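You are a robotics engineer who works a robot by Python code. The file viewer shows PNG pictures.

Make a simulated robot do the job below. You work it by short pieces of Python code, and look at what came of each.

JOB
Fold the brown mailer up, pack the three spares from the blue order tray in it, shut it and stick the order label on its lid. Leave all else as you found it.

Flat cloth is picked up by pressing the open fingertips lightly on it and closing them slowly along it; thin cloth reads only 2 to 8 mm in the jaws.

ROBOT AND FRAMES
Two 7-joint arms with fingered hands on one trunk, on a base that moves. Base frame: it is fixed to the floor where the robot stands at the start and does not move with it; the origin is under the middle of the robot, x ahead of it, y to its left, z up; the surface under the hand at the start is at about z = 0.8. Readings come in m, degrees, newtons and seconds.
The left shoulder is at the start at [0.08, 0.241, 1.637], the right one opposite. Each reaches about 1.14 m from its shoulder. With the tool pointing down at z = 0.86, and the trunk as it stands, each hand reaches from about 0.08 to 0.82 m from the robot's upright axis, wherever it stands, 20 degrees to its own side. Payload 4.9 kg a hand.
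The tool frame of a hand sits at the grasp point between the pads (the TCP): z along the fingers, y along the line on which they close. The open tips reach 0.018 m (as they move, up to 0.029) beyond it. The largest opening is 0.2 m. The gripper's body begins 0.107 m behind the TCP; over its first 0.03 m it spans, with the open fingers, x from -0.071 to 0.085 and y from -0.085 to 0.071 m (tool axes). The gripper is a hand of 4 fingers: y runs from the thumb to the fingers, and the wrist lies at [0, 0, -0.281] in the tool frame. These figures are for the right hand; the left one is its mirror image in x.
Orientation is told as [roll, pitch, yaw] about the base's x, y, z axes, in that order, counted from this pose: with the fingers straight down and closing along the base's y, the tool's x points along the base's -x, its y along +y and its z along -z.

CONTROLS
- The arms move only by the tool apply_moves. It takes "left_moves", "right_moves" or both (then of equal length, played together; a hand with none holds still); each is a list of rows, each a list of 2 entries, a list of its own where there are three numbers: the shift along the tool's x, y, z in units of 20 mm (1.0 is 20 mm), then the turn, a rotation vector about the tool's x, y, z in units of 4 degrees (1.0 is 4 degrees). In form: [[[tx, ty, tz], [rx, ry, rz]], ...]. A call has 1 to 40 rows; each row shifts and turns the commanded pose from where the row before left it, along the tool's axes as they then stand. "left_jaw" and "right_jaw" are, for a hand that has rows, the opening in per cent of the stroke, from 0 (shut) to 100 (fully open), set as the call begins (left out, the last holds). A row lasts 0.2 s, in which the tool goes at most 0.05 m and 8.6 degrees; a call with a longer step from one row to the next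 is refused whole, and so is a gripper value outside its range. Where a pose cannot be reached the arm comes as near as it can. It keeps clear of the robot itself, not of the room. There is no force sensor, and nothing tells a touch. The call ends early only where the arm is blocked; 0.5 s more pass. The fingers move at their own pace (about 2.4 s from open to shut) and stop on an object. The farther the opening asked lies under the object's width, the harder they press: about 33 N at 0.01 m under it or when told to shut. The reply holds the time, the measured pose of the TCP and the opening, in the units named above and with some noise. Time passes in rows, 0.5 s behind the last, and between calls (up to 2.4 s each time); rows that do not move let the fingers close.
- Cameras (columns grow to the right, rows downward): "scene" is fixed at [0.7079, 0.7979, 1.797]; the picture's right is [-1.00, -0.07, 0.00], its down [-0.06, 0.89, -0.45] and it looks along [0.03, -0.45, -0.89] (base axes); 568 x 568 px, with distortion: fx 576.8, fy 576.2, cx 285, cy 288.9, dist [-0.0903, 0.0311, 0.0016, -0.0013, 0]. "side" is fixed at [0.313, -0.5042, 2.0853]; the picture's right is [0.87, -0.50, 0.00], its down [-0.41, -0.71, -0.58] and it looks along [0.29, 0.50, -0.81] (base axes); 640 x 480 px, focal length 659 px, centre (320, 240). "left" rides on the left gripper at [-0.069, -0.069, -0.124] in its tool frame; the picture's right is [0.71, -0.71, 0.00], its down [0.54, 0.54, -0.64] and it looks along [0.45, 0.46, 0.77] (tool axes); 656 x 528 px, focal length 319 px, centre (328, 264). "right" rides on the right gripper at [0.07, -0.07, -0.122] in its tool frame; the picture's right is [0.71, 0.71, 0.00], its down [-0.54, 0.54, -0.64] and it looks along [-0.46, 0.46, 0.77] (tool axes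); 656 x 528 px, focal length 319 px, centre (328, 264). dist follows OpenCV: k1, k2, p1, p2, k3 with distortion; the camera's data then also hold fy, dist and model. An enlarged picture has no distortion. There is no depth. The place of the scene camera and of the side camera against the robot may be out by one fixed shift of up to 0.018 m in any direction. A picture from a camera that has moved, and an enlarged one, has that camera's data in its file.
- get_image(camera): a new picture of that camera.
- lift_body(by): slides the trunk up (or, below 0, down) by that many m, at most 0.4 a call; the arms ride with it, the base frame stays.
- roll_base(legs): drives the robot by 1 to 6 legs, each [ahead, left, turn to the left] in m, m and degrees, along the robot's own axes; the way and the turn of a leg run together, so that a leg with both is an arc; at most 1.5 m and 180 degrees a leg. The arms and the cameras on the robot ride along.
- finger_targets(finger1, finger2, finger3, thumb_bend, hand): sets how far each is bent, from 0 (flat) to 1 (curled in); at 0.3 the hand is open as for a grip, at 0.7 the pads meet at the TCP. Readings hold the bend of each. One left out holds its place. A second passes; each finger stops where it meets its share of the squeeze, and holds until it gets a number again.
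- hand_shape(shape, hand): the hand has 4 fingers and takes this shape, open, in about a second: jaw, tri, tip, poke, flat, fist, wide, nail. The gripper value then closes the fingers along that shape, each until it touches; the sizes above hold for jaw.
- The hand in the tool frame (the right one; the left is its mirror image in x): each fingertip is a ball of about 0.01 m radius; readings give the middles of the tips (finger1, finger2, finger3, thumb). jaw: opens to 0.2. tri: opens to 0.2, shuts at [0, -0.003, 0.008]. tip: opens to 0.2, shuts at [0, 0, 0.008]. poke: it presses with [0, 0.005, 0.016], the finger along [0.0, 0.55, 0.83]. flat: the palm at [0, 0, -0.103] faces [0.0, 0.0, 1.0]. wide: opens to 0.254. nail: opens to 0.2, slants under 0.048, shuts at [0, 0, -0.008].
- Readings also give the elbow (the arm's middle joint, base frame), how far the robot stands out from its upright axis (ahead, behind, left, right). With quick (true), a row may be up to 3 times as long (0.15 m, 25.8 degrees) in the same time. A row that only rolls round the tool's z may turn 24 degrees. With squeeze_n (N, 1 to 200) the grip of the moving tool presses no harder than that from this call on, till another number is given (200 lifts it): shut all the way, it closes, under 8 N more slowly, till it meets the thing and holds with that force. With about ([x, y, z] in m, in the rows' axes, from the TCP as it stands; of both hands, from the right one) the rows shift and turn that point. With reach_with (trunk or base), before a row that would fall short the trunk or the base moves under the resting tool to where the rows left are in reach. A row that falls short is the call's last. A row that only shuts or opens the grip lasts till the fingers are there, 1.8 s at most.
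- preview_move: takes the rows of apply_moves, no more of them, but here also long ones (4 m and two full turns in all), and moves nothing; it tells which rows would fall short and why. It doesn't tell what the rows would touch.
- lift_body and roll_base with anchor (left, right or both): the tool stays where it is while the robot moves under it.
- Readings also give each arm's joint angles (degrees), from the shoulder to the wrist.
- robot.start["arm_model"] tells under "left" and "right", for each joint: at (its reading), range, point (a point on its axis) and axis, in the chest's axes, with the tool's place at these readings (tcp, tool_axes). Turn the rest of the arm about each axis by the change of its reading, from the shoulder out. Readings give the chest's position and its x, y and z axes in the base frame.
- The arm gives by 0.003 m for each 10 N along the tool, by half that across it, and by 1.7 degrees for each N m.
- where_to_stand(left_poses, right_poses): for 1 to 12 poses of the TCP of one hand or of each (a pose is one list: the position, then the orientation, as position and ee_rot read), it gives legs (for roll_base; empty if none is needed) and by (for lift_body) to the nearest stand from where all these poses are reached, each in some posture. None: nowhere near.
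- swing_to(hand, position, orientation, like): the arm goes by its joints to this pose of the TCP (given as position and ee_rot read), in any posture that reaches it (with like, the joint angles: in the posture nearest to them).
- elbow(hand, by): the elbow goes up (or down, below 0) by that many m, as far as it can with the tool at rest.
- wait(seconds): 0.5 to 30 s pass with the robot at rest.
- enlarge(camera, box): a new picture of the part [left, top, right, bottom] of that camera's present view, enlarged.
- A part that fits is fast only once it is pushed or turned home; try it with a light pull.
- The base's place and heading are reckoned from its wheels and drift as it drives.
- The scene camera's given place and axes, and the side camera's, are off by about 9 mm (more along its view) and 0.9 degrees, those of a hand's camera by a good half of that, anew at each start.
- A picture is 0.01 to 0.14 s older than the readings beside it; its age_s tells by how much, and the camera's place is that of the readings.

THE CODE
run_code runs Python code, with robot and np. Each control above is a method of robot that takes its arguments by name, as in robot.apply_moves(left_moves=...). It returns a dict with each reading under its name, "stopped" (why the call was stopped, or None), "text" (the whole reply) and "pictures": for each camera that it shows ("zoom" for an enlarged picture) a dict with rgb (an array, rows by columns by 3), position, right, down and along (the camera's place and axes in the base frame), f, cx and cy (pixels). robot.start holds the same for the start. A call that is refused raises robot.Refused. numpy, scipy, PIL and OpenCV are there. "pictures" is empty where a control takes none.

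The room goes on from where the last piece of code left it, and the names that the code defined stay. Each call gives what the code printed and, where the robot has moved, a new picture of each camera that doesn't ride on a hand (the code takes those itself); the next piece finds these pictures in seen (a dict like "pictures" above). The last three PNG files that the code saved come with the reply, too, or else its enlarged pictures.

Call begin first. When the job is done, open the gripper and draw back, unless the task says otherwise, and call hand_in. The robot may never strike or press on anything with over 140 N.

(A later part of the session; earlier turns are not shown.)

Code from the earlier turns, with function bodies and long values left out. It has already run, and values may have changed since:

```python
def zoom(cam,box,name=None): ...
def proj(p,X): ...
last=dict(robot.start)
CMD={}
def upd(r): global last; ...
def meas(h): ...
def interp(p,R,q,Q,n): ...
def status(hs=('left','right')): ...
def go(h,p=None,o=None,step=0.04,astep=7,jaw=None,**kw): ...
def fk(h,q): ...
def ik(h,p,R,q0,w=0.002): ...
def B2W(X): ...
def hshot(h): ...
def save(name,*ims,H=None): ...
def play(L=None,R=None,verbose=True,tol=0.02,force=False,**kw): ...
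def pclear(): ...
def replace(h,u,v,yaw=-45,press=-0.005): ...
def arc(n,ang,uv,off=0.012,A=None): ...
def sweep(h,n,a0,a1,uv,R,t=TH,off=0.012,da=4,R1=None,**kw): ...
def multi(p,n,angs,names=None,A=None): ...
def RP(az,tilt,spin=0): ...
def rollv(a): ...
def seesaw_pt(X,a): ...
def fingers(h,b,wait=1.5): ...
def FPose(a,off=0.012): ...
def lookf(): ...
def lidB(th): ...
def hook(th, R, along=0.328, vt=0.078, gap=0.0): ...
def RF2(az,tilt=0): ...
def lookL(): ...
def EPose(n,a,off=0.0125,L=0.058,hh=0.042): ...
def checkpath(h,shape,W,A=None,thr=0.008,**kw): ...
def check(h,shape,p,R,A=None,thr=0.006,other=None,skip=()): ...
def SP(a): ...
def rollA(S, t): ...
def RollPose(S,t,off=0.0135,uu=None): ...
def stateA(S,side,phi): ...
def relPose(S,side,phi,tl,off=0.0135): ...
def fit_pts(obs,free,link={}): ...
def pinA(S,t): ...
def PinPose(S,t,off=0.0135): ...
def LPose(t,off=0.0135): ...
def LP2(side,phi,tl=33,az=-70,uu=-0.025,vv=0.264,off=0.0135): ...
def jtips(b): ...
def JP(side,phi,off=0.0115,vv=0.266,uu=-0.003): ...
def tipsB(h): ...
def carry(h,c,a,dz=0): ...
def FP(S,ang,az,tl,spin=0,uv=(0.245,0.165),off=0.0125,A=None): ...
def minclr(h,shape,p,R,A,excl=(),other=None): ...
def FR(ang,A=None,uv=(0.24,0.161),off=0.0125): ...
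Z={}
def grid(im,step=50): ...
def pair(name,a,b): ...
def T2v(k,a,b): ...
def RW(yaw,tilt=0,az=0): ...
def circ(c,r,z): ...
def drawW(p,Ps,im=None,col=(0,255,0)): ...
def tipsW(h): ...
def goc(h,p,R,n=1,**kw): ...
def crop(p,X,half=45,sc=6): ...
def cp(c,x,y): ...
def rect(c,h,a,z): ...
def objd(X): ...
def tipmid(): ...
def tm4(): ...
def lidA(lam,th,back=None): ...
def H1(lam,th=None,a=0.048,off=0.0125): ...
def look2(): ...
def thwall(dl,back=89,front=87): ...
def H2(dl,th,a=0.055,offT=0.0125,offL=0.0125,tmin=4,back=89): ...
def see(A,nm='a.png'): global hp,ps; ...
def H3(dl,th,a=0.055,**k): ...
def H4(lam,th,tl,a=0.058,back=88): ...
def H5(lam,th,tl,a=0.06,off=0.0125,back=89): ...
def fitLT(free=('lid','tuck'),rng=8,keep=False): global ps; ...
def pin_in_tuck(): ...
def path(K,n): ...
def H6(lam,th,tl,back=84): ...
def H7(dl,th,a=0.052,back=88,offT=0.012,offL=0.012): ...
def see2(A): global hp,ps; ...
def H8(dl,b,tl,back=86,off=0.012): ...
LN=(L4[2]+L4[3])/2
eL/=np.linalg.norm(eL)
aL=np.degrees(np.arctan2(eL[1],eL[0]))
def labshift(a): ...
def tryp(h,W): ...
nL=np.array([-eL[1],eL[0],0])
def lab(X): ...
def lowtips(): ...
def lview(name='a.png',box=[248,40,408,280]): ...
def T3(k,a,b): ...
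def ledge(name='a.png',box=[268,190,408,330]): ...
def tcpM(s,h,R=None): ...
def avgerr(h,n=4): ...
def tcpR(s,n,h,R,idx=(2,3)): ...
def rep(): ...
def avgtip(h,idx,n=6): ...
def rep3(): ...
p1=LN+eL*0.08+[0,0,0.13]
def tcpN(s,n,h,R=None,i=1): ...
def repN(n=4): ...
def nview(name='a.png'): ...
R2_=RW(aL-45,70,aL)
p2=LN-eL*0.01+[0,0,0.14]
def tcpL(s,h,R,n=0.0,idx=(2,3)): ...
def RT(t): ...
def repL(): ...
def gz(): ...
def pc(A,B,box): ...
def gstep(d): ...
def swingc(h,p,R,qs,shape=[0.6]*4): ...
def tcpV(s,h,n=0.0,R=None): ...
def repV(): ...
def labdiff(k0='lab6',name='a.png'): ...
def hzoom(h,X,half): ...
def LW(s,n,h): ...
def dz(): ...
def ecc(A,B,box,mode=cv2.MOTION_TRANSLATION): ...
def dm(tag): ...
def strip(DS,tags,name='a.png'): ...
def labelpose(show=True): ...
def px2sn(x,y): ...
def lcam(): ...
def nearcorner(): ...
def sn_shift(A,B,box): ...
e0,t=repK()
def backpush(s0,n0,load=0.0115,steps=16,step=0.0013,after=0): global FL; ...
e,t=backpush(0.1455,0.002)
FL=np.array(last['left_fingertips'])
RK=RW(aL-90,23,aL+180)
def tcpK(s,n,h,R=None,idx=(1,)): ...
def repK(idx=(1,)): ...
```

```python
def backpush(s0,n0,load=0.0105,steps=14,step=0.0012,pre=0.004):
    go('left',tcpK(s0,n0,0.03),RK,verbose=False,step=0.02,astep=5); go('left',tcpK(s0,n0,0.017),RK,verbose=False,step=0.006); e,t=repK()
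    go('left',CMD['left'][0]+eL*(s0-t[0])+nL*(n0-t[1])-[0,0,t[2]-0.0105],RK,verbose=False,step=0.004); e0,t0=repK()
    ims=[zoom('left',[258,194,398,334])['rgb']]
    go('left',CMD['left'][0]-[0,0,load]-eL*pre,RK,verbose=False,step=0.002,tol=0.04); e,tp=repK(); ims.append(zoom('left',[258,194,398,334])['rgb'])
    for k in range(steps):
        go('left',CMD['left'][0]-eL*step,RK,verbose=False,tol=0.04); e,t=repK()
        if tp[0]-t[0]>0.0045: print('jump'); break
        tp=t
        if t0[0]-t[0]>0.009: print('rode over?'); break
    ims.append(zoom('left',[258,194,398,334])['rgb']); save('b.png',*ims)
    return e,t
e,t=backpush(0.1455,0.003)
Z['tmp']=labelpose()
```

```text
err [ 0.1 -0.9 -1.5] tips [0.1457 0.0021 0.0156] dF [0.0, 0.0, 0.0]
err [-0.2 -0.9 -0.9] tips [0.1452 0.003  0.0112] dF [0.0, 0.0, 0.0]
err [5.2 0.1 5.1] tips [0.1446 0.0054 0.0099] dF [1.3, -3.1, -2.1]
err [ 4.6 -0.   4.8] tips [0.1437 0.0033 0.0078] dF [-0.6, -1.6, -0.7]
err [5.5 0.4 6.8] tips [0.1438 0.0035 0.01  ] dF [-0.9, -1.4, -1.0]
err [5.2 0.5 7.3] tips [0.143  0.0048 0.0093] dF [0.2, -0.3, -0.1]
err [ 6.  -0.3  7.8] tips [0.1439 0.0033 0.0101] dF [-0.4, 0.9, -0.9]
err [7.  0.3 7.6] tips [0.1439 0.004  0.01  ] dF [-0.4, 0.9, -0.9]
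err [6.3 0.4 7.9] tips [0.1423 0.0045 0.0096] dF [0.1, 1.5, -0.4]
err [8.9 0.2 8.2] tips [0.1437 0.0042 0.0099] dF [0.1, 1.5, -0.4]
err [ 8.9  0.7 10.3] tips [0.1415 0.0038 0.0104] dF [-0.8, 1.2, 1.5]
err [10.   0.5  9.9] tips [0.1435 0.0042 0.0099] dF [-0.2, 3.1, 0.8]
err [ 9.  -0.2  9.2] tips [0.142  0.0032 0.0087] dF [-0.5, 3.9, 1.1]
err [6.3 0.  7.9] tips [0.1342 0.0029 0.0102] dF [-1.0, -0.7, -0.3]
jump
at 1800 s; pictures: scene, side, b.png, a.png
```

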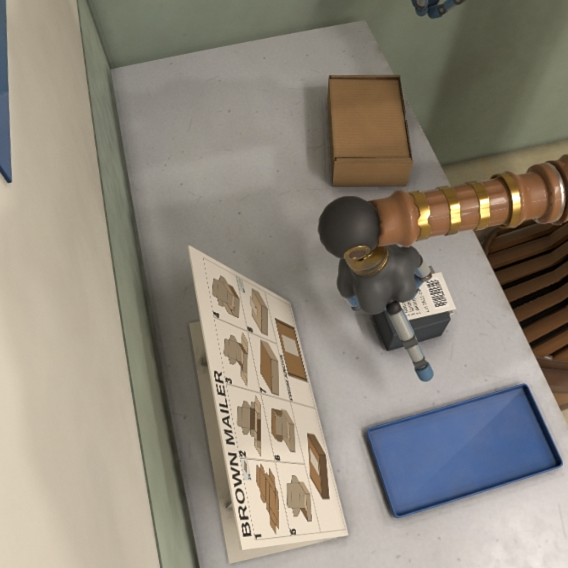

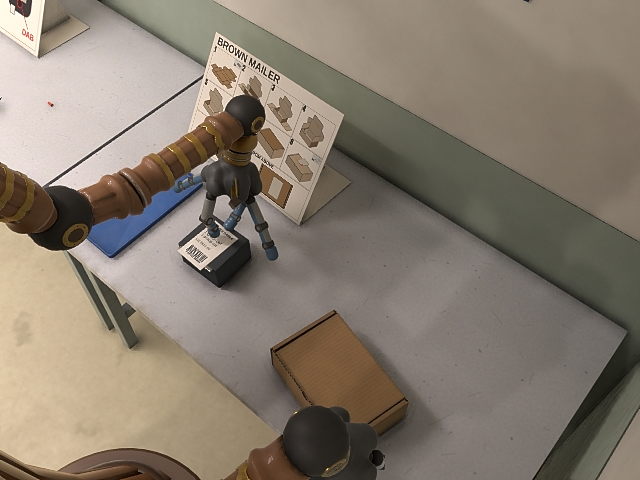

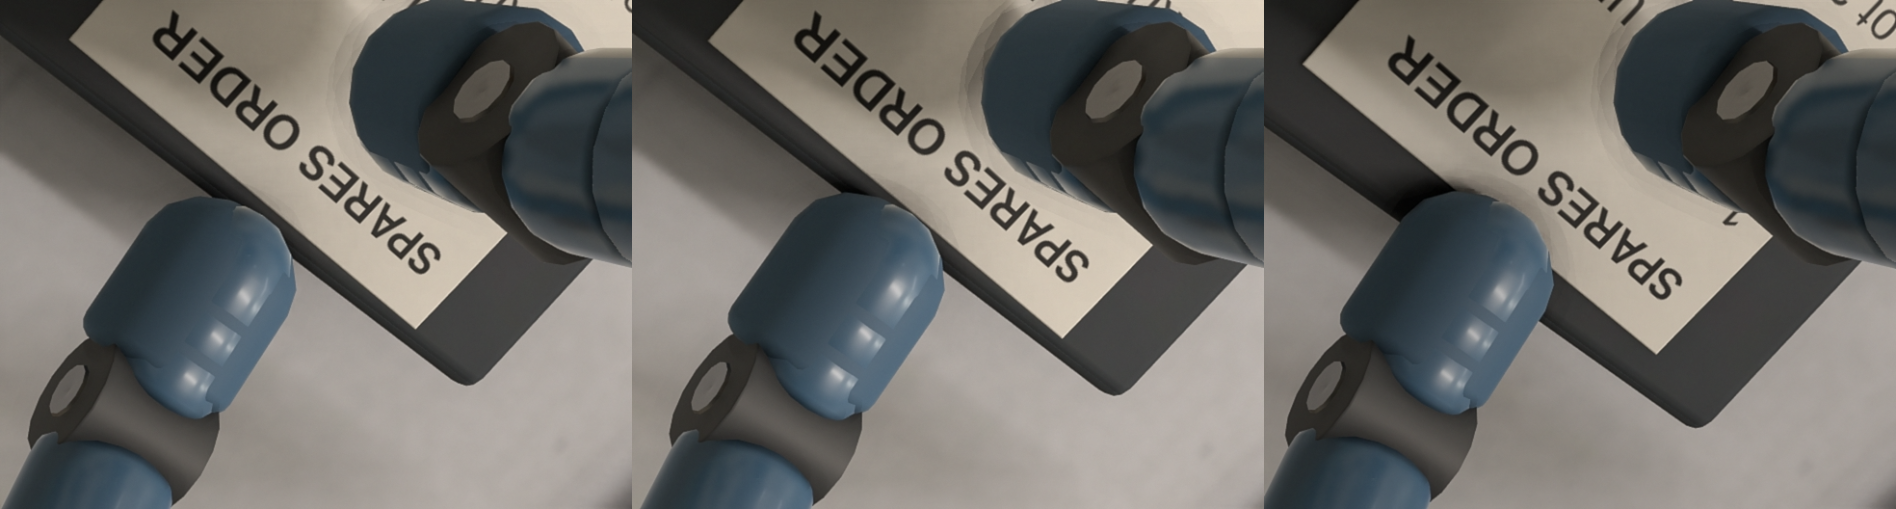

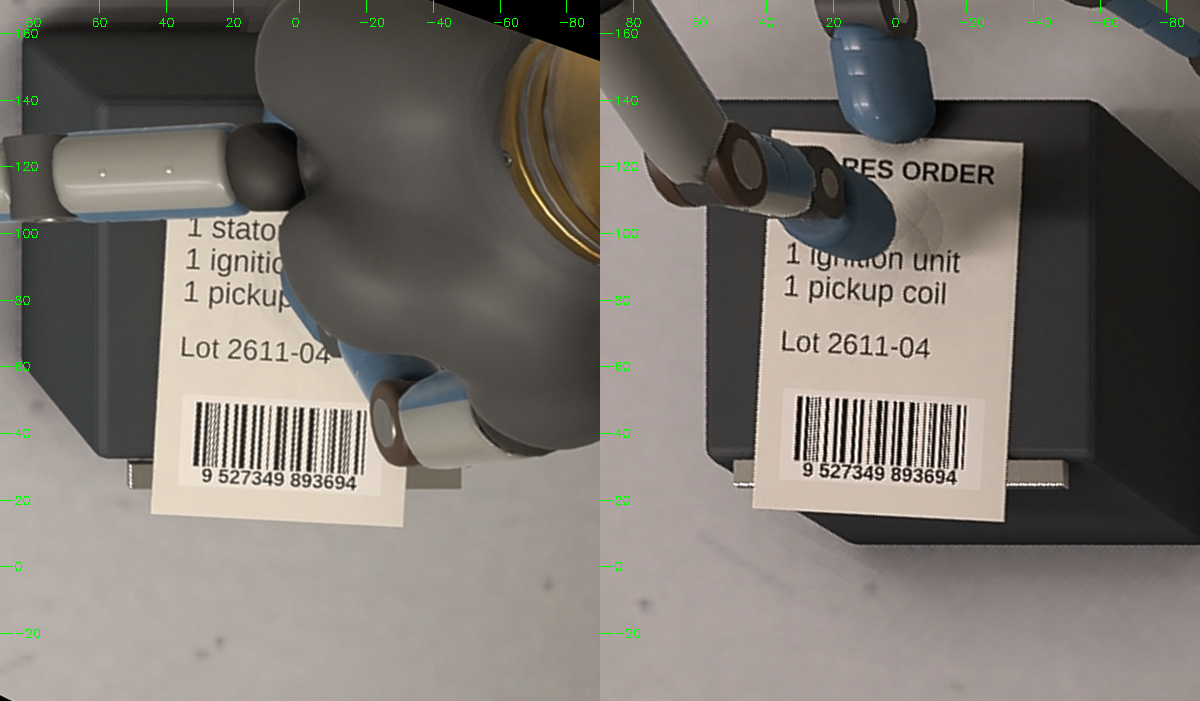

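```python
def morepush(nj=1,steps=14,step=0.0012,dn=0.0):
    e,tp=repK(); t0=tp.copy()
    for k in range(steps):
        go('left',CMD['left'][0]-eL*step+nL*dn,RK,verbose=False,tol=0.04); e,t=repK()
        if tp[0]-t[0]>0.0042: print('jump'); return True
        tp=t
        if t0[0]-t[0]>0.008: print('slid on'); return False
morepush(dn=0.0004)
Z['tmp']=labelpose(); save('b.png',zoom('left',[258,194,398,334])['rgb'])
```

```text
err [6.3 0.  7.9] tips [0.1342 0.0029 0.0102] dF [-1.0, -0.7, -0.3]
err [4.2 0.1 6.3] tips [0.1314 0.0026 0.0093] dF [-1.8, -0.4, -1.2]
err [ 5.5 -1.6  8. ] tips [0.1326 0.001  0.0101] dF [-2.1, 0.9, -0.8]
err [ 5.3 -1.7  8.6] tips [0.1312 0.0012 0.0107] dF [-2.1, 0.9, -0.8]
err [ 7.3 -1.2  9.2] tips [0.1322 0.0021 0.0102] dF [-2.1, 1.5, 0.3]
err [ 8.4 -1.6  8.9] tips [0.1321 0.0021 0.0099] dF [-2.1, 1.5, 0.3]
err [ 8.1 -2.3  8.9] tips [0.1306 0.0018 0.0099] dF [-2.1, 1.5, 0.3]
err [ 8.2 -2.3  8.5] tips [0.1288 0.0032 0.0104] dF [-1.0, 0.5, -0.3]
err [ 7.6 -2.6  7.4] tips [0.1263 0.0049 0.0093] dF [0.5, -0.2, -0.1]
err [ 4.8 -2.2  7. ] tips [0.1222 0.0057 0.0089] dF [0.5, -0.2, -0.1]
slid on
at 1806 s; pictures: scene, side, a.png, b.png
```

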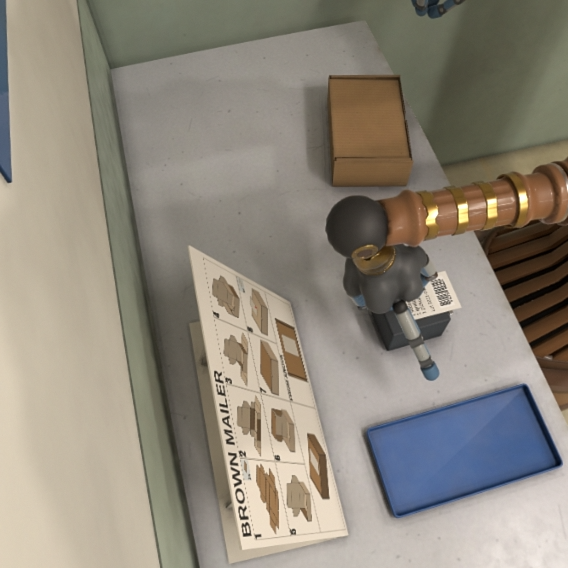

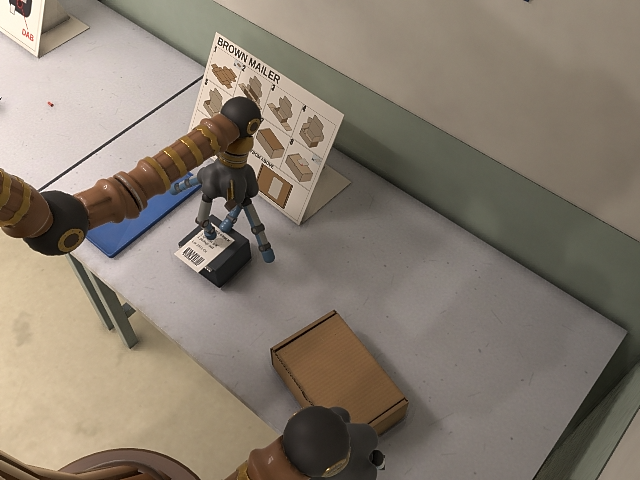

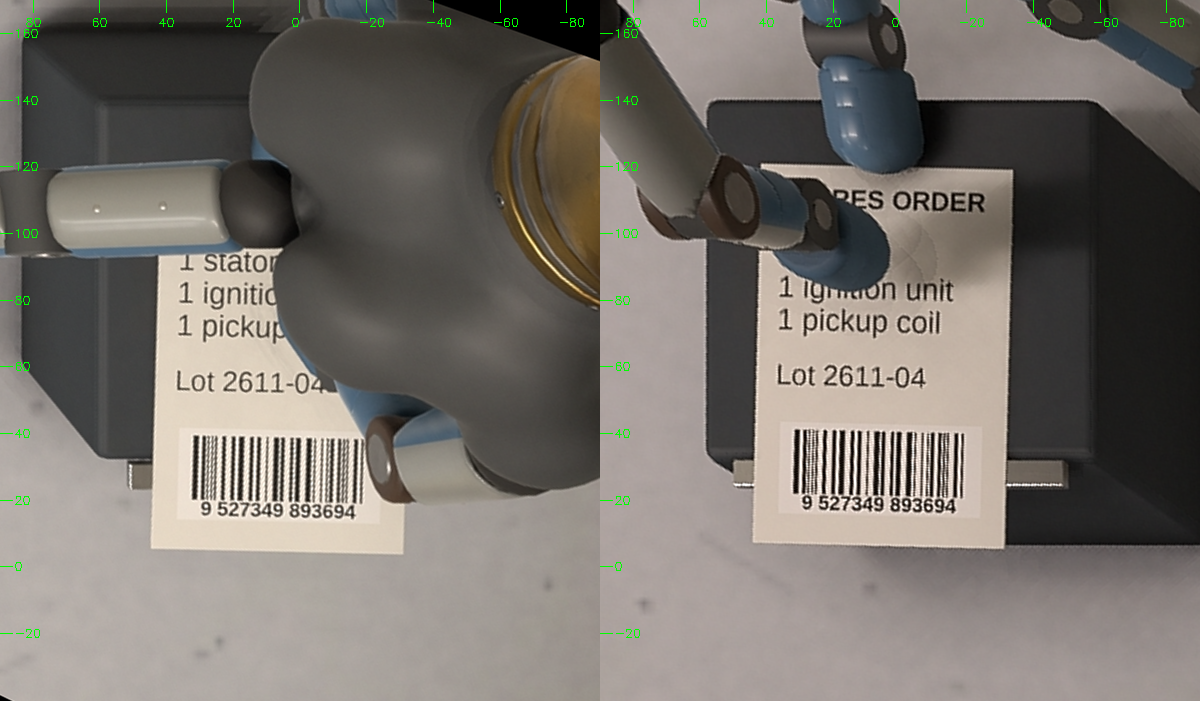

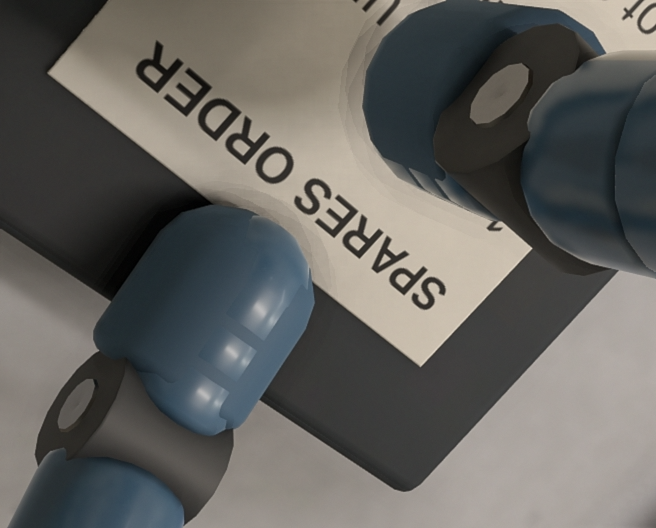

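```python
morepush(dn=0.0)
go('left',CMD['left'][0]+[0,0,0.010]+eL*0.008,RK,verbose=False,step=0.003,tol=0.04); go('left',CMD['left'][0]+[0,0,0.04],RK,verbose=False,step=0.012)
go('left',LW(0.10,-0.02,0.13),RW(aL-90,15,aL),verbose=False)
Z['tmp']=labelpose()
```

```text
err [ 4.8 -2.2  7. ] tips [0.1222 0.0057 0.0089] dF [0.5, -0.2, -0.1]
err [ 6.1 -2.1  8.5] tips [0.1223 0.0059 0.0104] dF [0.5, -0.2, -0.1]
err [ 6.9 -2.   8.7] tips [0.122  0.0043 0.0107] dF [-1.1, -0.1, -0.2]
err [ 6.2 -2.2  9.5] tips [0.1216 0.0046 0.0106] dF [-0.6, 1.5, 0.2]
err [ 7.1 -2.   9.6] tips [0.1214 0.0048 0.0107] dF [-0.6, 1.5, 0.2]
err [ 8.1 -1.3  8.8] tips [0.123  0.0056 0.01  ] dF [-0.5, 3.2, -0.5]
err [ 8.9 -1.6  9.2] tips [0.1221 0.0052 0.0099] dF [-0.6, 3.0, 0.1]
err [ 7.6 -1.6  7.6] tips [0.1183 0.0051 0.0093] dF [-0.7, 1.4, -0.4]
err [7.2 0.1 6.9] tips [0.1141 0.0071 0.0102] dF [-0.4, -1.5, -1.1]
jump
at 1815 s; pictures: scene, side, a.png
```

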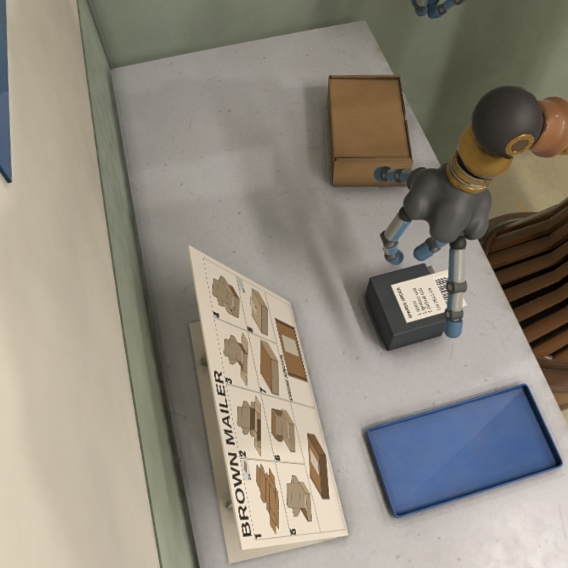

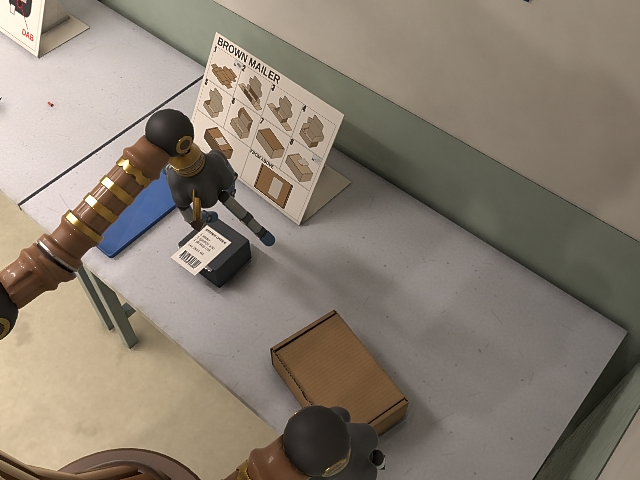

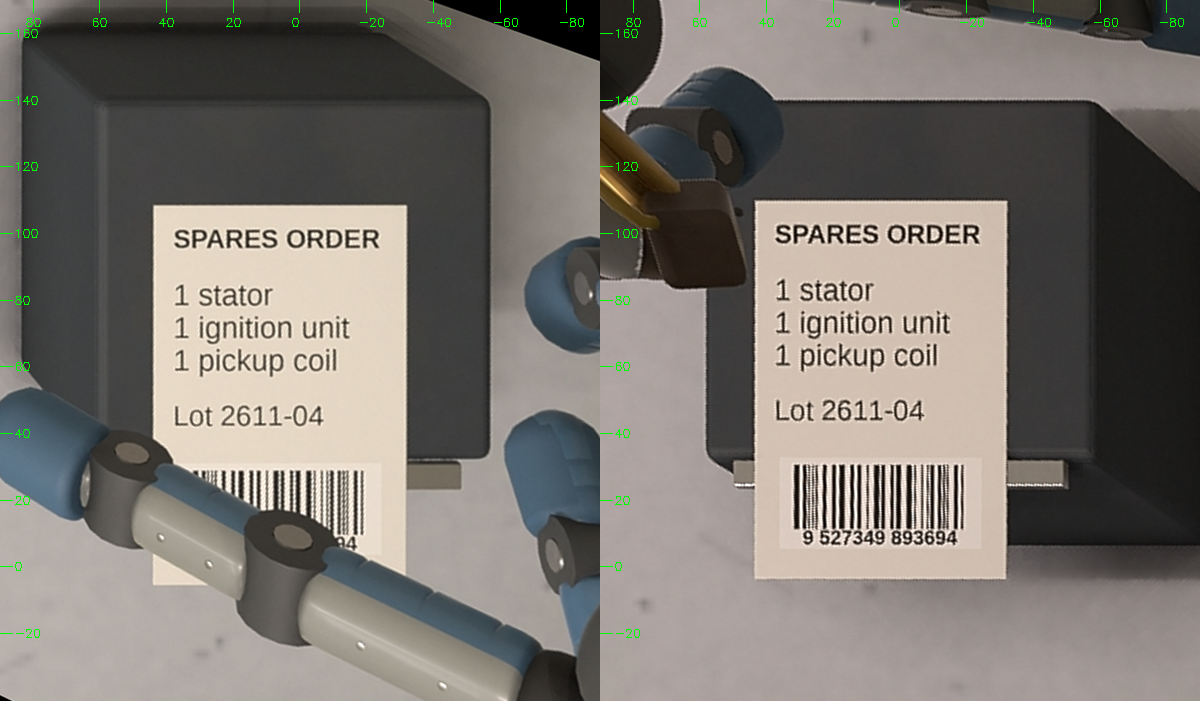

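```python
status()
print(p1,p2,FL)
labelpose()
```

```text
left p [0.5511 0.335  1.0039] rpy [14.8, 0.0, -69.2] err mm [-0.   0.1 -1.2] deg [-0.1  0.2  0. ] w 0.0209
right p [ 0.5023 -0.2517  1.0245] rpy [12.2, -8.5, -35.6] err mm [ 2.3 -1.7  4.5] deg [-0.1  0.1  0.3] w 0.0121
[0.5253 0.3465 1.0051] [0.4412 0.3146 1.015 ] [[-0.1451  0.     -0.0119]
 [ 0.0007  0.0191  0.0081]
 [ 0.1451  0.0003 -0.0125]
 [ 0.0004 -0.0195  0.0084]]
at 1815 s; pictures: a.png
```

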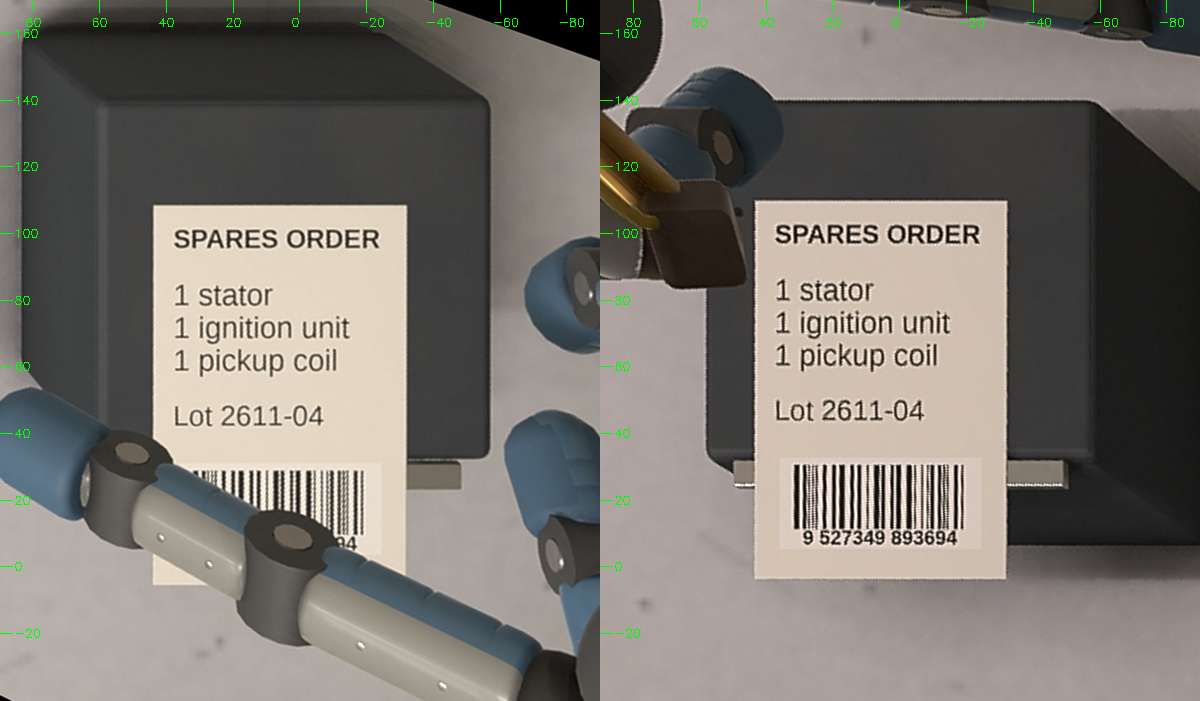

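```python
print(robot.start['arm_model']['left'])
q=np.array([-24,-43,4,117,106,40,-45.])
aB=4.86
W=[(p2,R2_),(LW(-0.05,0.006,0.0),RT(85)),(LW(0.0,0.006,0.0),RT(85)),(LW(-0.01,0.006,0.12),RT(80)),
   (B2W([-0.06,0.15,0.2]),RW(aB+8-45,75,aB+8)),(B2W([-0.06,-0.019,0.2]),RW(aB-45,70,aB)),(B2W([-0.055,-0.019,0.115]),RW(aB-45,70,aB)),(B2W([-0.13,-0.019,0.14]),RW(aB-45,70,aB))]
p0,R0_=W[0]
for p,R in W:
    for pp,RR in interp(p0,R0_,p,R,5): q,e=ik('left',pp,RR,q)
    p0,R0_=p,R
    print(np.round(p,3),np.round(q),round(e,3),fk('left',q)[2][[3,5]].round(2).tolist())
print({k:v for k,v in last.items() if k not in('pictures','text')})
```

```text
{'at': [24.56, 4.35, 5.25, 110.76, -0.36, -114.96, 60.06], 'range': [[-107.0, 107.0], [-66.0, 124.0], [-147.0, 147.0], [2.0, 147.0], [-164.0, 164.0], [-115.0, 115.0], [-172.0, 172.0]], 'point': [[0.0737, 0.2391, 0.111], [0.0741, 0.2393, 0.0007], [0.0838, 0.2436, -0.1331], [0.1424, 0.2743, -0.4418], [0.2613, 0.3426, -0.4228], [0.4811, 0.4695, -0.3029], [0.4815, 0.4696, -0.3729]], 'axis': [[-0.0036, -0.001, 1.0], [0.4156, -0.9095, 0.0006], [-0.0726, -0.0326, 0.9968], [0.4968, -0.8678, 0.0078], [-0.783, -0.4521, -0.4273], [0.4992, -0.8665, 0.0021], [-0.0062, -0.0011, 1.0]], 'slides': [False, False, False, False, False, False, False], 'tcp': [0.4828, 0.4698, -0.5836], 'tool_axes': [[-1.0, 0.0, -0.0062], [0.0, 1.0, 0.0011], [0.0062, 0.0011, -1.0]]}
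[0.441 0.315 1.015] [-24. -43.   4. 117. 106.  39. -45.] 0.0 [[-0.17, 0.35, 1.26], [0.19, 0.22, 1.11]]
[0.402 0.306 0.875] [-36. -32.   1.  78.  69.  62.   3.] 0.0 [[-0.08, 0.36, 1.22], [0.14, 0.21, 0.9]]
[0.448 0.324 0.875] [-38. -29.   7.  77.  69.  57.   3.] 0.0 [[-0.06, 0.36, 1.21], [0.19, 0.22, 0.9]]
[0.439 0.32  0.995] [-31. -41.   5. 106.  84.  47. -21.] 0.0 [[-0.14, 0.38, 1.25], [0.18, 0.22, 1.04]]
[0.533 0.081 1.   ] [-29. -20. -12. 100.  97.  54. -44.] 0.0 [[-0.03, 0.29, 1.18], [0.27, 0.02, 1.07]]
[ 0.547 -0.087  1.   ] [-33.  -6. -23.  91. 108.  62. -51.] 0.0 [[0.06, 0.23, 1.17], [0.28, -0.11, 1.1]]
[ 0.552 -0.087  0.915] [-34.  -2. -24.  75. 103.  59. -37.] 0.0 [[0.09, 0.22, 1.17], [0.29, -0.11, 1.01]]
[ 0.477 -0.093  0.94 ] [-37.  -8. -27.  84. 103.  66. -39.] 0.0 [[0.05, 0.24, 1.17], [0.21, -0.12, 1.04]]
{'stopped': None, 't': 1815.0, 'left_position': [0.5511, 0.335, 1.0039], 'left_ee_rot': [14.8, 0.0, -69.2], 'left_width': 0.0209, 'left_shape': 'tip', 'left_bend': [0.0, 0.66, 0.0, 0.66], 'left_fingertips': [[-0.1451, -0.0004, -0.0128], [0.0004, 0.0196, 0.008], [0.1464, -0.0001, -0.013], [0.0004, -0.0195, 0.0084]], 'left_joint angles': [64.4, -7.4, -50.0, 115.3, -6.9, -95.6, 3.8], 'left_elbow': [0.0944, 0.2004, 1.1699], 'right_position': [0.5023, -0.2517, 1.0245], 'right_ee_rot': [12.2, -8.5, -35.6], 'right_width': 0.0121, 'right_shape': 'jaw', 'right_bend': [0.68, 0.68, 0.67, 0.67], 'right_fingertips': [[0.0158, 0.0001, 0.0077], [-0.0002, 0.0159, 0.0078], [-0.0166, -0.0004, 0.0078], [-0.0002, -0.0169, 0.0081]], 'right_joint angles': [-26.8, -12.1, 28.1, 124.0, 10.9, -98.9, -52.4], 'right_elbow': [0.0367, -0.2877, 1.1744], "left joints allow a turn about the tool's z of": [180.0, -190.0], 'trunk travel left (down, up)': [-0.634, 0.206], 'robot x, y, heading':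 [0.0017, 0.0006, -0.1], 'stands out': [0.613, 0.3, 0.487, 0.346], 'chest position': [0.0037, 0.0005, 1.6175], 'chest axes': [[1.0, 0.0, -0.0024], [0.0, 1.0, -0.0001], [0.0024, 0.0001, 1.0]]}
at 1815 s; pictures: none, as the robot has not moved
```

```python
go('left',LW(0.08,0,0.17),RW(aL-45,20,aL))
upd(robot.hand_shape(shape='jaw',hand='left'))
play(L=[CMD['left']]*3,left_jaw=30,squeeze_n=200)
upd(robot.wait(seconds=2.0))
print(last['left_fingertips'],last['left_bend'],last['left_joint angles'])
go('left',p1+[0,0,0.02],RW(aL-45,20,aL))
print(last['left_joint angles'])
```

```text
left p [0.5254 0.3466 1.0439] rpy [14.4, -14.1, -26.1] err mm [ 0.1  0.1 -1.2] deg [-0.1 -0.1 -0.1] w 0.0209
left p [0.5255 0.3466 1.0438] rpy [14.4, -14.1, -26.1] err mm [ 0.2  0.1 -1.3] deg [-0.1 -0.1 -0.1] w 0.0605
[[-0.04, -0.0004, 0.0091], [0.0006, 0.0392, 0.0078], [0.0395, -0.0005, 0.0078], [0.0002, -0.04, 0.008]] [0.58, 0.58, 0.58, 0.58] [73.3, -16.6, -51.6, 124.5, -11.4, -93.5, 37.8]
left p [0.5244 0.3469 1.0236] rpy [14.4, -14.0, -26.1] err mm [-0.9  0.4 -1.5] deg [-0.   0.  -0.1] w 0.0605
[74.0, -18.1, -50.6, 122.4, -11.7, -90.2, 36.3]
at 1824 s; pictures: scene, side
```

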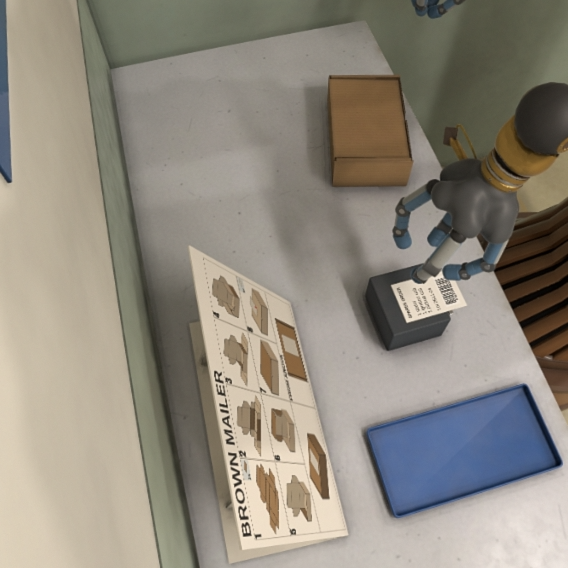

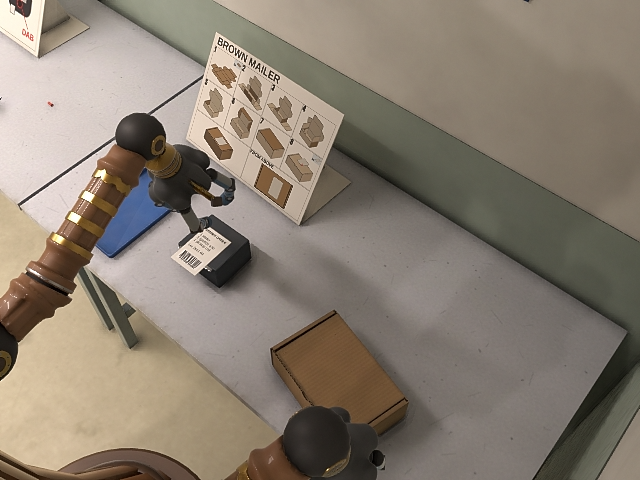

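```python
z1=zoom('side',[195,110,325,220]); z2=zoom('scene',[255,300,355,520])
save('a.png',z1['rgb'],np.ascontiguousarray(np.rot90(z2['rgb'],-1)),H=600) if False else None
from PIL import Image
Image.fromarray(z1['rgb']).save('a.png'); Image.fromarray(np.ascontiguousarray(np.rot90(z2['rgb'],-1))).save('b.png')
swingc('left',p2+[0,0,0.01],R2_,[-24,-43,4,117,106,40,-45])
print(last['left_joint angles'])
```

```text
ik [-24. -43.   4. 119. 107.  40. -47.] 0.0
left p [0.4416 0.3156 1.0259] rpy [62.7, -41.8, -50.6] err mm [0.4 1.  0.9] deg [-0.2 -0.1 -0.3] w 0.0605
left elbow [-0.1767  0.3524  1.263 ] wall clr elbow 1.099 wrist 0.855 q [-22.7, -43.5, 3.7, 119.1, 106.9, 38.3, -46.8]
[-22.7, -43.5, 3.7, 119.1, 106.9, 38.3, -46.8]
at 1831 s; pictures: scene, side, a.png, b.png
```

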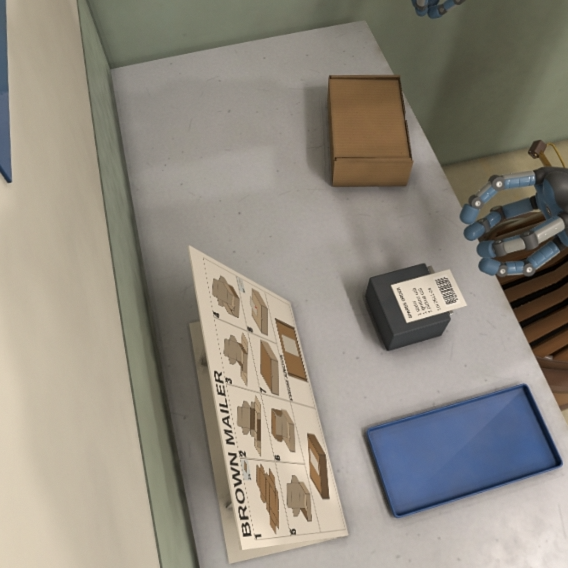

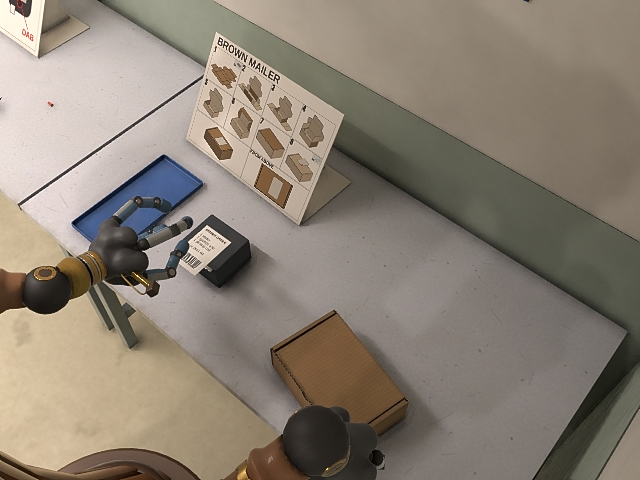

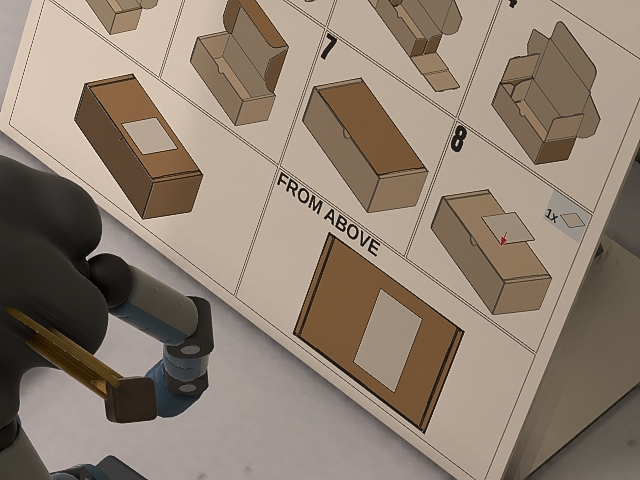

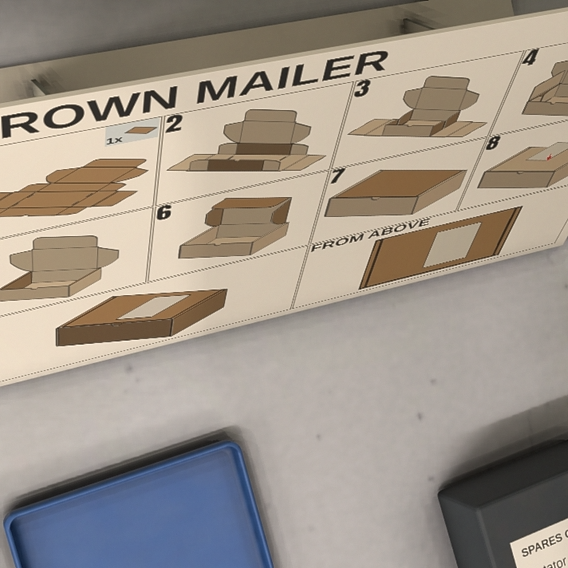

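```python
RL=RT(85)
def tM(s,h,n=0.006,R=None):
    R=RL if R is None else R
    return LW(s,n,h)-R[:,2]*0.008
tryp('left',[(tM(-0.07,0.10),RT(78)),(tM(-0.06,0.0),RL),(tM(0.009,0.0),RL)])
go('left',tM(-0.07,0.10),RT(78))
goc('left',tM(-0.05,0.0),RL)
upd(robot.wait(seconds=1.0))
print(last['left_fingertips']); print(lab(tipsW('left')))
p=hshot('left'); Image.fromarray(p['rgb']).save('a.png')
```

```text
8 every row is in reach
left fingertips at the last pose, as now bent (base frame): [[0.469, 0.301, 0.903], [0.449, 0.354, 0.902], [0.445, 0.353, 0.847], [0.464, 0.3, 0.847]]
0 [-24. -44.   2. 115.  96.  41. -35.] 0.0 [[-0.18, 0.35, 1.27], [0.17, 0.21, 1.09]]
5 [-34. -32.  -1.  78.  68.  63.   3.] 0.0 [[-0.09, 0.35, 1.22], [0.12, 0.2, 0.9]]
7 [-36. -29.   7.  76.  67.  56.   3.] 0.0 [[-0.06, 0.35, 1.21], [0.19, 0.23, 0.9]]
left p [0.3737 0.297  0.977 ] rpy [73.4, -43.6, -57.7] err mm [-1.8  0.9  1.3] deg [ 0.2  0.  -0.1] w 0.0605
left off mm [-1.9 -1.6 -1.1] cmd-p [-0.4 -0.8 -1.1]
[[-0.04, -0.0004, 0.0091], [0.0006, 0.0392, 0.0078], [0.0395, -0.0005, 0.0078], [0.0001, -0.0391, 0.0077]]
[[-0.0489 -0.0234  0.0271]
 [-0.05    0.0333  0.0266]
 [-0.0551  0.0329 -0.0288]
 [-0.0554 -0.0223 -0.0282]]
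at 1836 s; pictures: scene, side, a.png
```

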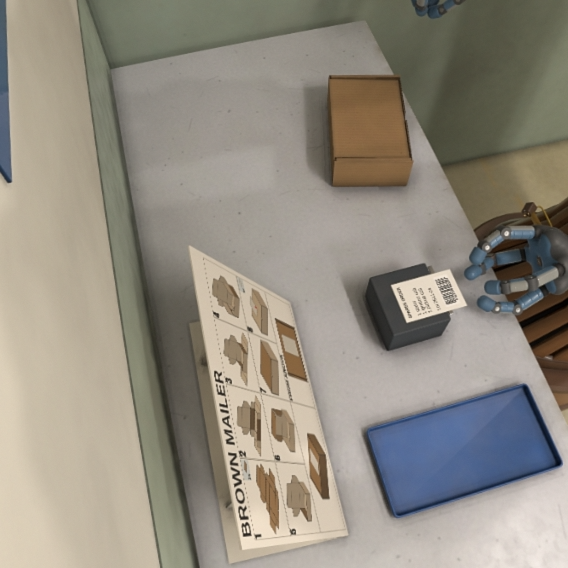

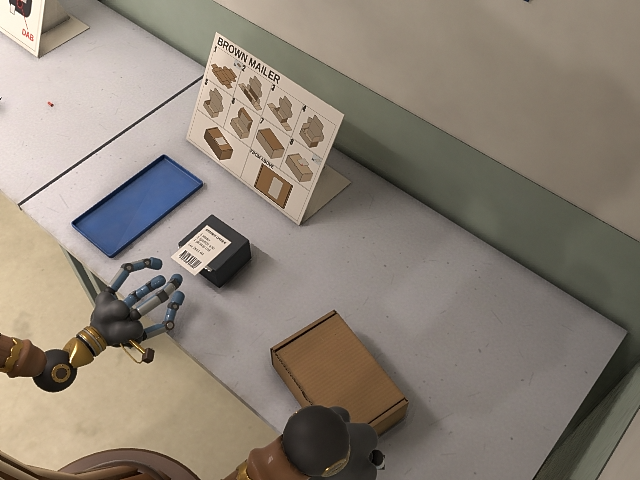

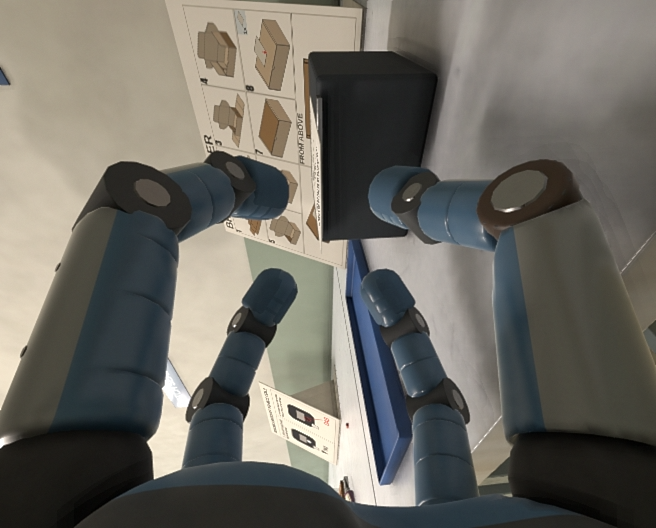

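```python
goc('left',tM(-0.020,-0.0005),RL,step=0.01)
print(last['left_fingertips']); print(lab(tipsW('left')))
LC=np.array([LW(-0.0045,-0.032,-0.0005),LW(-0.0045,0.0435,-0.0005),LW(0.109,0.0435,-0.0005),LW(0.109,-0.032,-0.0005)])
BAR=np.array([LW(0.0235,-0.049,-0.001),LW(0.0235,0.049,-0.001),LW(0.0235,0.049,-0.004),LW(0.0235,-0.049,-0.004)])
p=hzoom('left',LW(0.01,0.0,0),0.06)
Image.fromarray(p['rgb']).save('a.png')
print(proj(p,LC).round(1),proj(p,BAR).round(1))
```

```text
left off mm [ 0.9  1.3 -0.4] cmd-p [ 0.5  0.2 -1.1]
[[-0.04, -0.0004, 0.0091], [0.0006, 0.0392, 0.0078], [0.0395, -0.0005, 0.0078], [0.0001, -0.0391, 0.0077]]
[[-0.0152 -0.0217  0.0268]
 [-0.0164  0.035   0.0263]
 [-0.0215  0.0346 -0.0291]
 [-0.0217 -0.0206 -0.0285]]
[[334.7 156.9]
 [336.2 444.2]
 [308.7 225. ]
 [301.9  -3.1]] [[324.8  18. ]
 [329.4 389.1]
 [340.  388.5]
 [339.6  17.6]]
at 1838 s; pictures: scene, side, a.png
```

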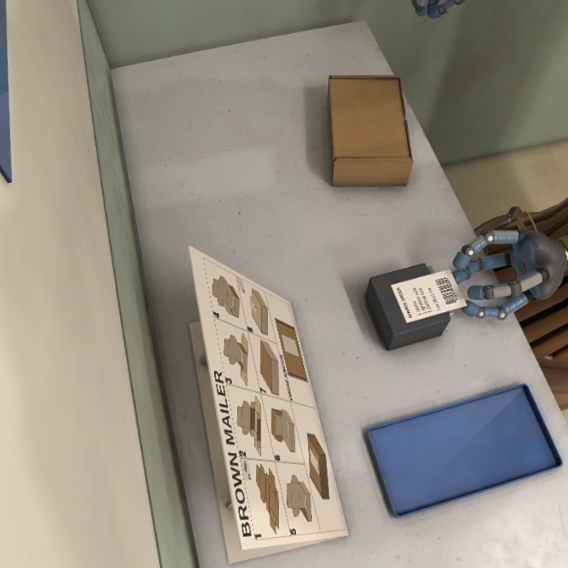

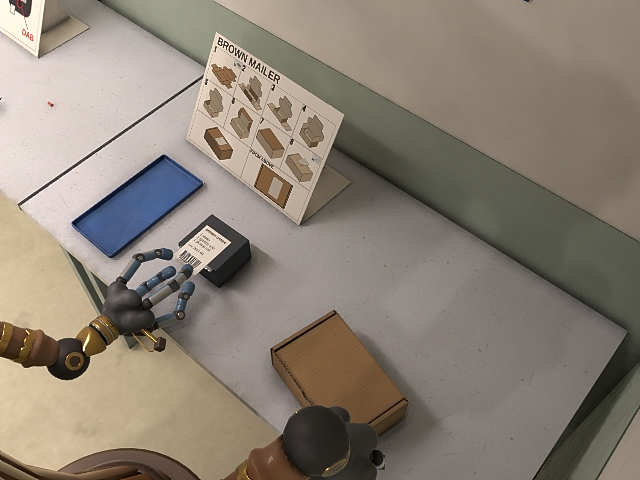

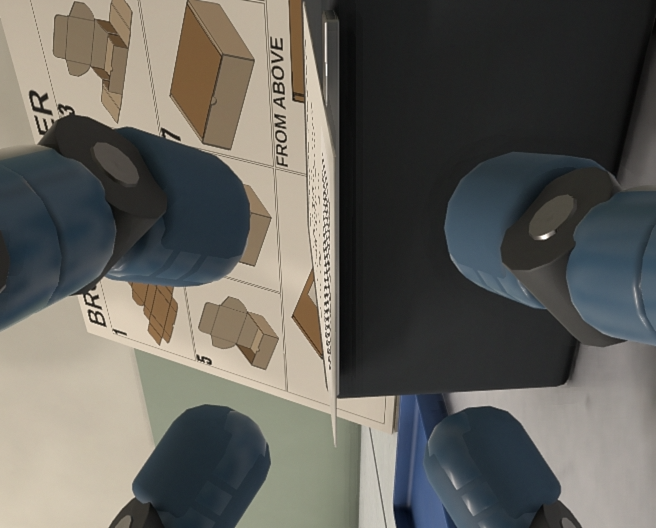

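```python
go('left',tM(0.0,-0.0007),RL,step=0.007,verbose=False)
print(lab(tipsW('left')).mean(0))
go('left',tM(0.008,-0.0007),RL,step=0.004,verbose=False)
T=lab(tipsW('left')); print(T,T.mean(0)); print(last['left_fingertips'])
p=hzoom('left',LW(0.01,0.0,0),0.06)
Image.fromarray(p['rgb']).save('a.png')
print(proj(p,LC).round(1),proj(p,BAR).round(1), proj(p,tipsW('left')).round(1))
```

```text
[ 0.0002  0.0059 -0.    ]
[[ 0.0119 -0.0232  0.0279]
 [ 0.0109  0.0335  0.0274]
 [ 0.0057  0.0331 -0.028 ]
 [ 0.0054 -0.0221 -0.0274]] [ 0.0085  0.0053 -0.    ]
[[-0.04, -0.0004, 0.0091], [0.0006, 0.0392, 0.0078], [0.0395, -0.0005, 0.0078], [0.0001, -0.0391, 0.0077]]
[[340.1 169.7]
 [335.1 437.7]
 [302.6 202.2]
 [298.1 -12.6]] [[328.1  22.8]
 [326.2 374.4]
 [336.5 373.7]
 [343.2  22.4]] [[193.2 175.1]
 [221.2 373.9]
 [438.  372.7]
 [464.2 183.5]]
at 1840 s; pictures: scene, side, a.png
```

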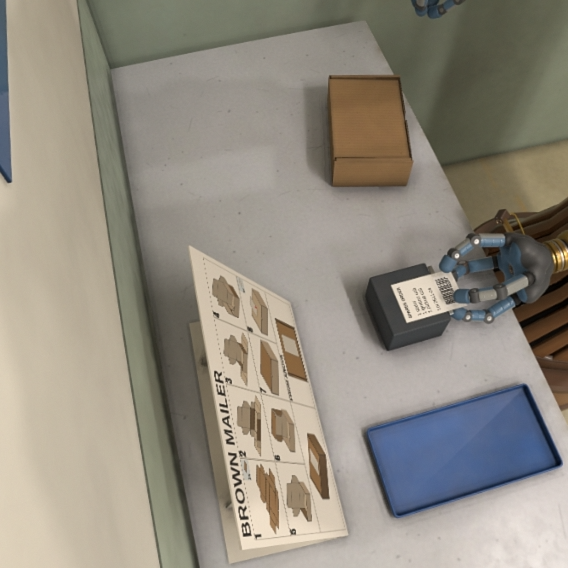

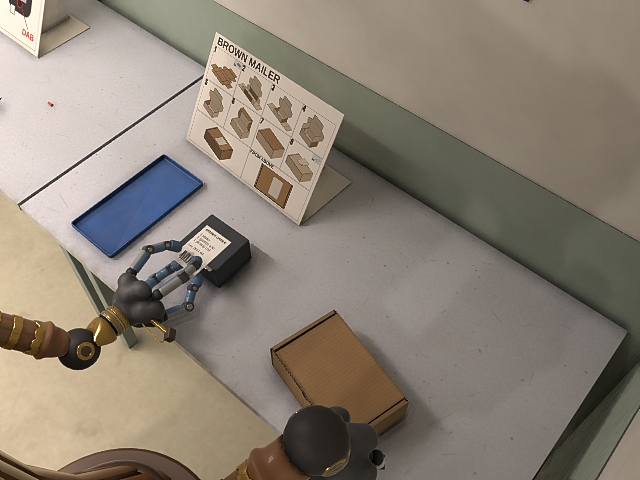

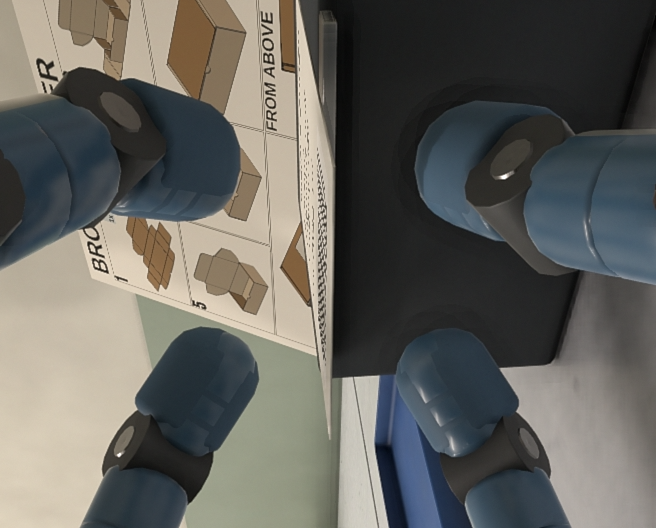

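```python
play(L=[CMD['left']]*6,left_jaw=0,squeeze_n=30)
upd(robot.wait(seconds=1.5))
T=lab(tipsW('left')); print(T,T.mean(0)); print(last['left_fingertips'],last['left_width'],last['left_bend'])
p=hzoom('left',LW(0.01,0.0,0),0.06)
Image.fromarray(p['rgb']).save('b.png')
print(proj(p,LC).round(1),proj(p,BAR).round(1), proj(p,tipsW('left')).round(1))
labelpose()
```

```text
left p [0.4487 0.3235 0.8755] rpy [82.7, -44.7, -64.3] err mm [ 0.3 -0.3  0.5] deg [-0.   0.2 -0.2] w 0.0039
[[ 0.0071 -0.0006  0.0076]
 [ 0.0069  0.0124  0.0076]
 [ 0.0071  0.0132 -0.0043]
 [ 0.0071 -0.0001 -0.0057]] [0.0071 0.0062 0.0013]
[[-0.01, 0.0011, 0.0064], [-0.0007, 0.0103, 0.0061], [0.0082, 0.0024, 0.0074], [-0.0002, -0.0079, 0.0076]] 0.0039 [0.7, 0.71, 0.7, 0.7]
[[337.6 168.9]
 [334.3 438. ]
 [304.9 204.3]
 [300.1 -11.1]] [[326.9  22.9]
 [326.5 375.4]
 [336.8 374.8]
 [341.9  22.5]] [[295.  271.6]
 [296.6 316.7]
 [346.7 315.9]
 [354.  270.5]]
at 1844 s; pictures: scene, side, b.png, a.png
```

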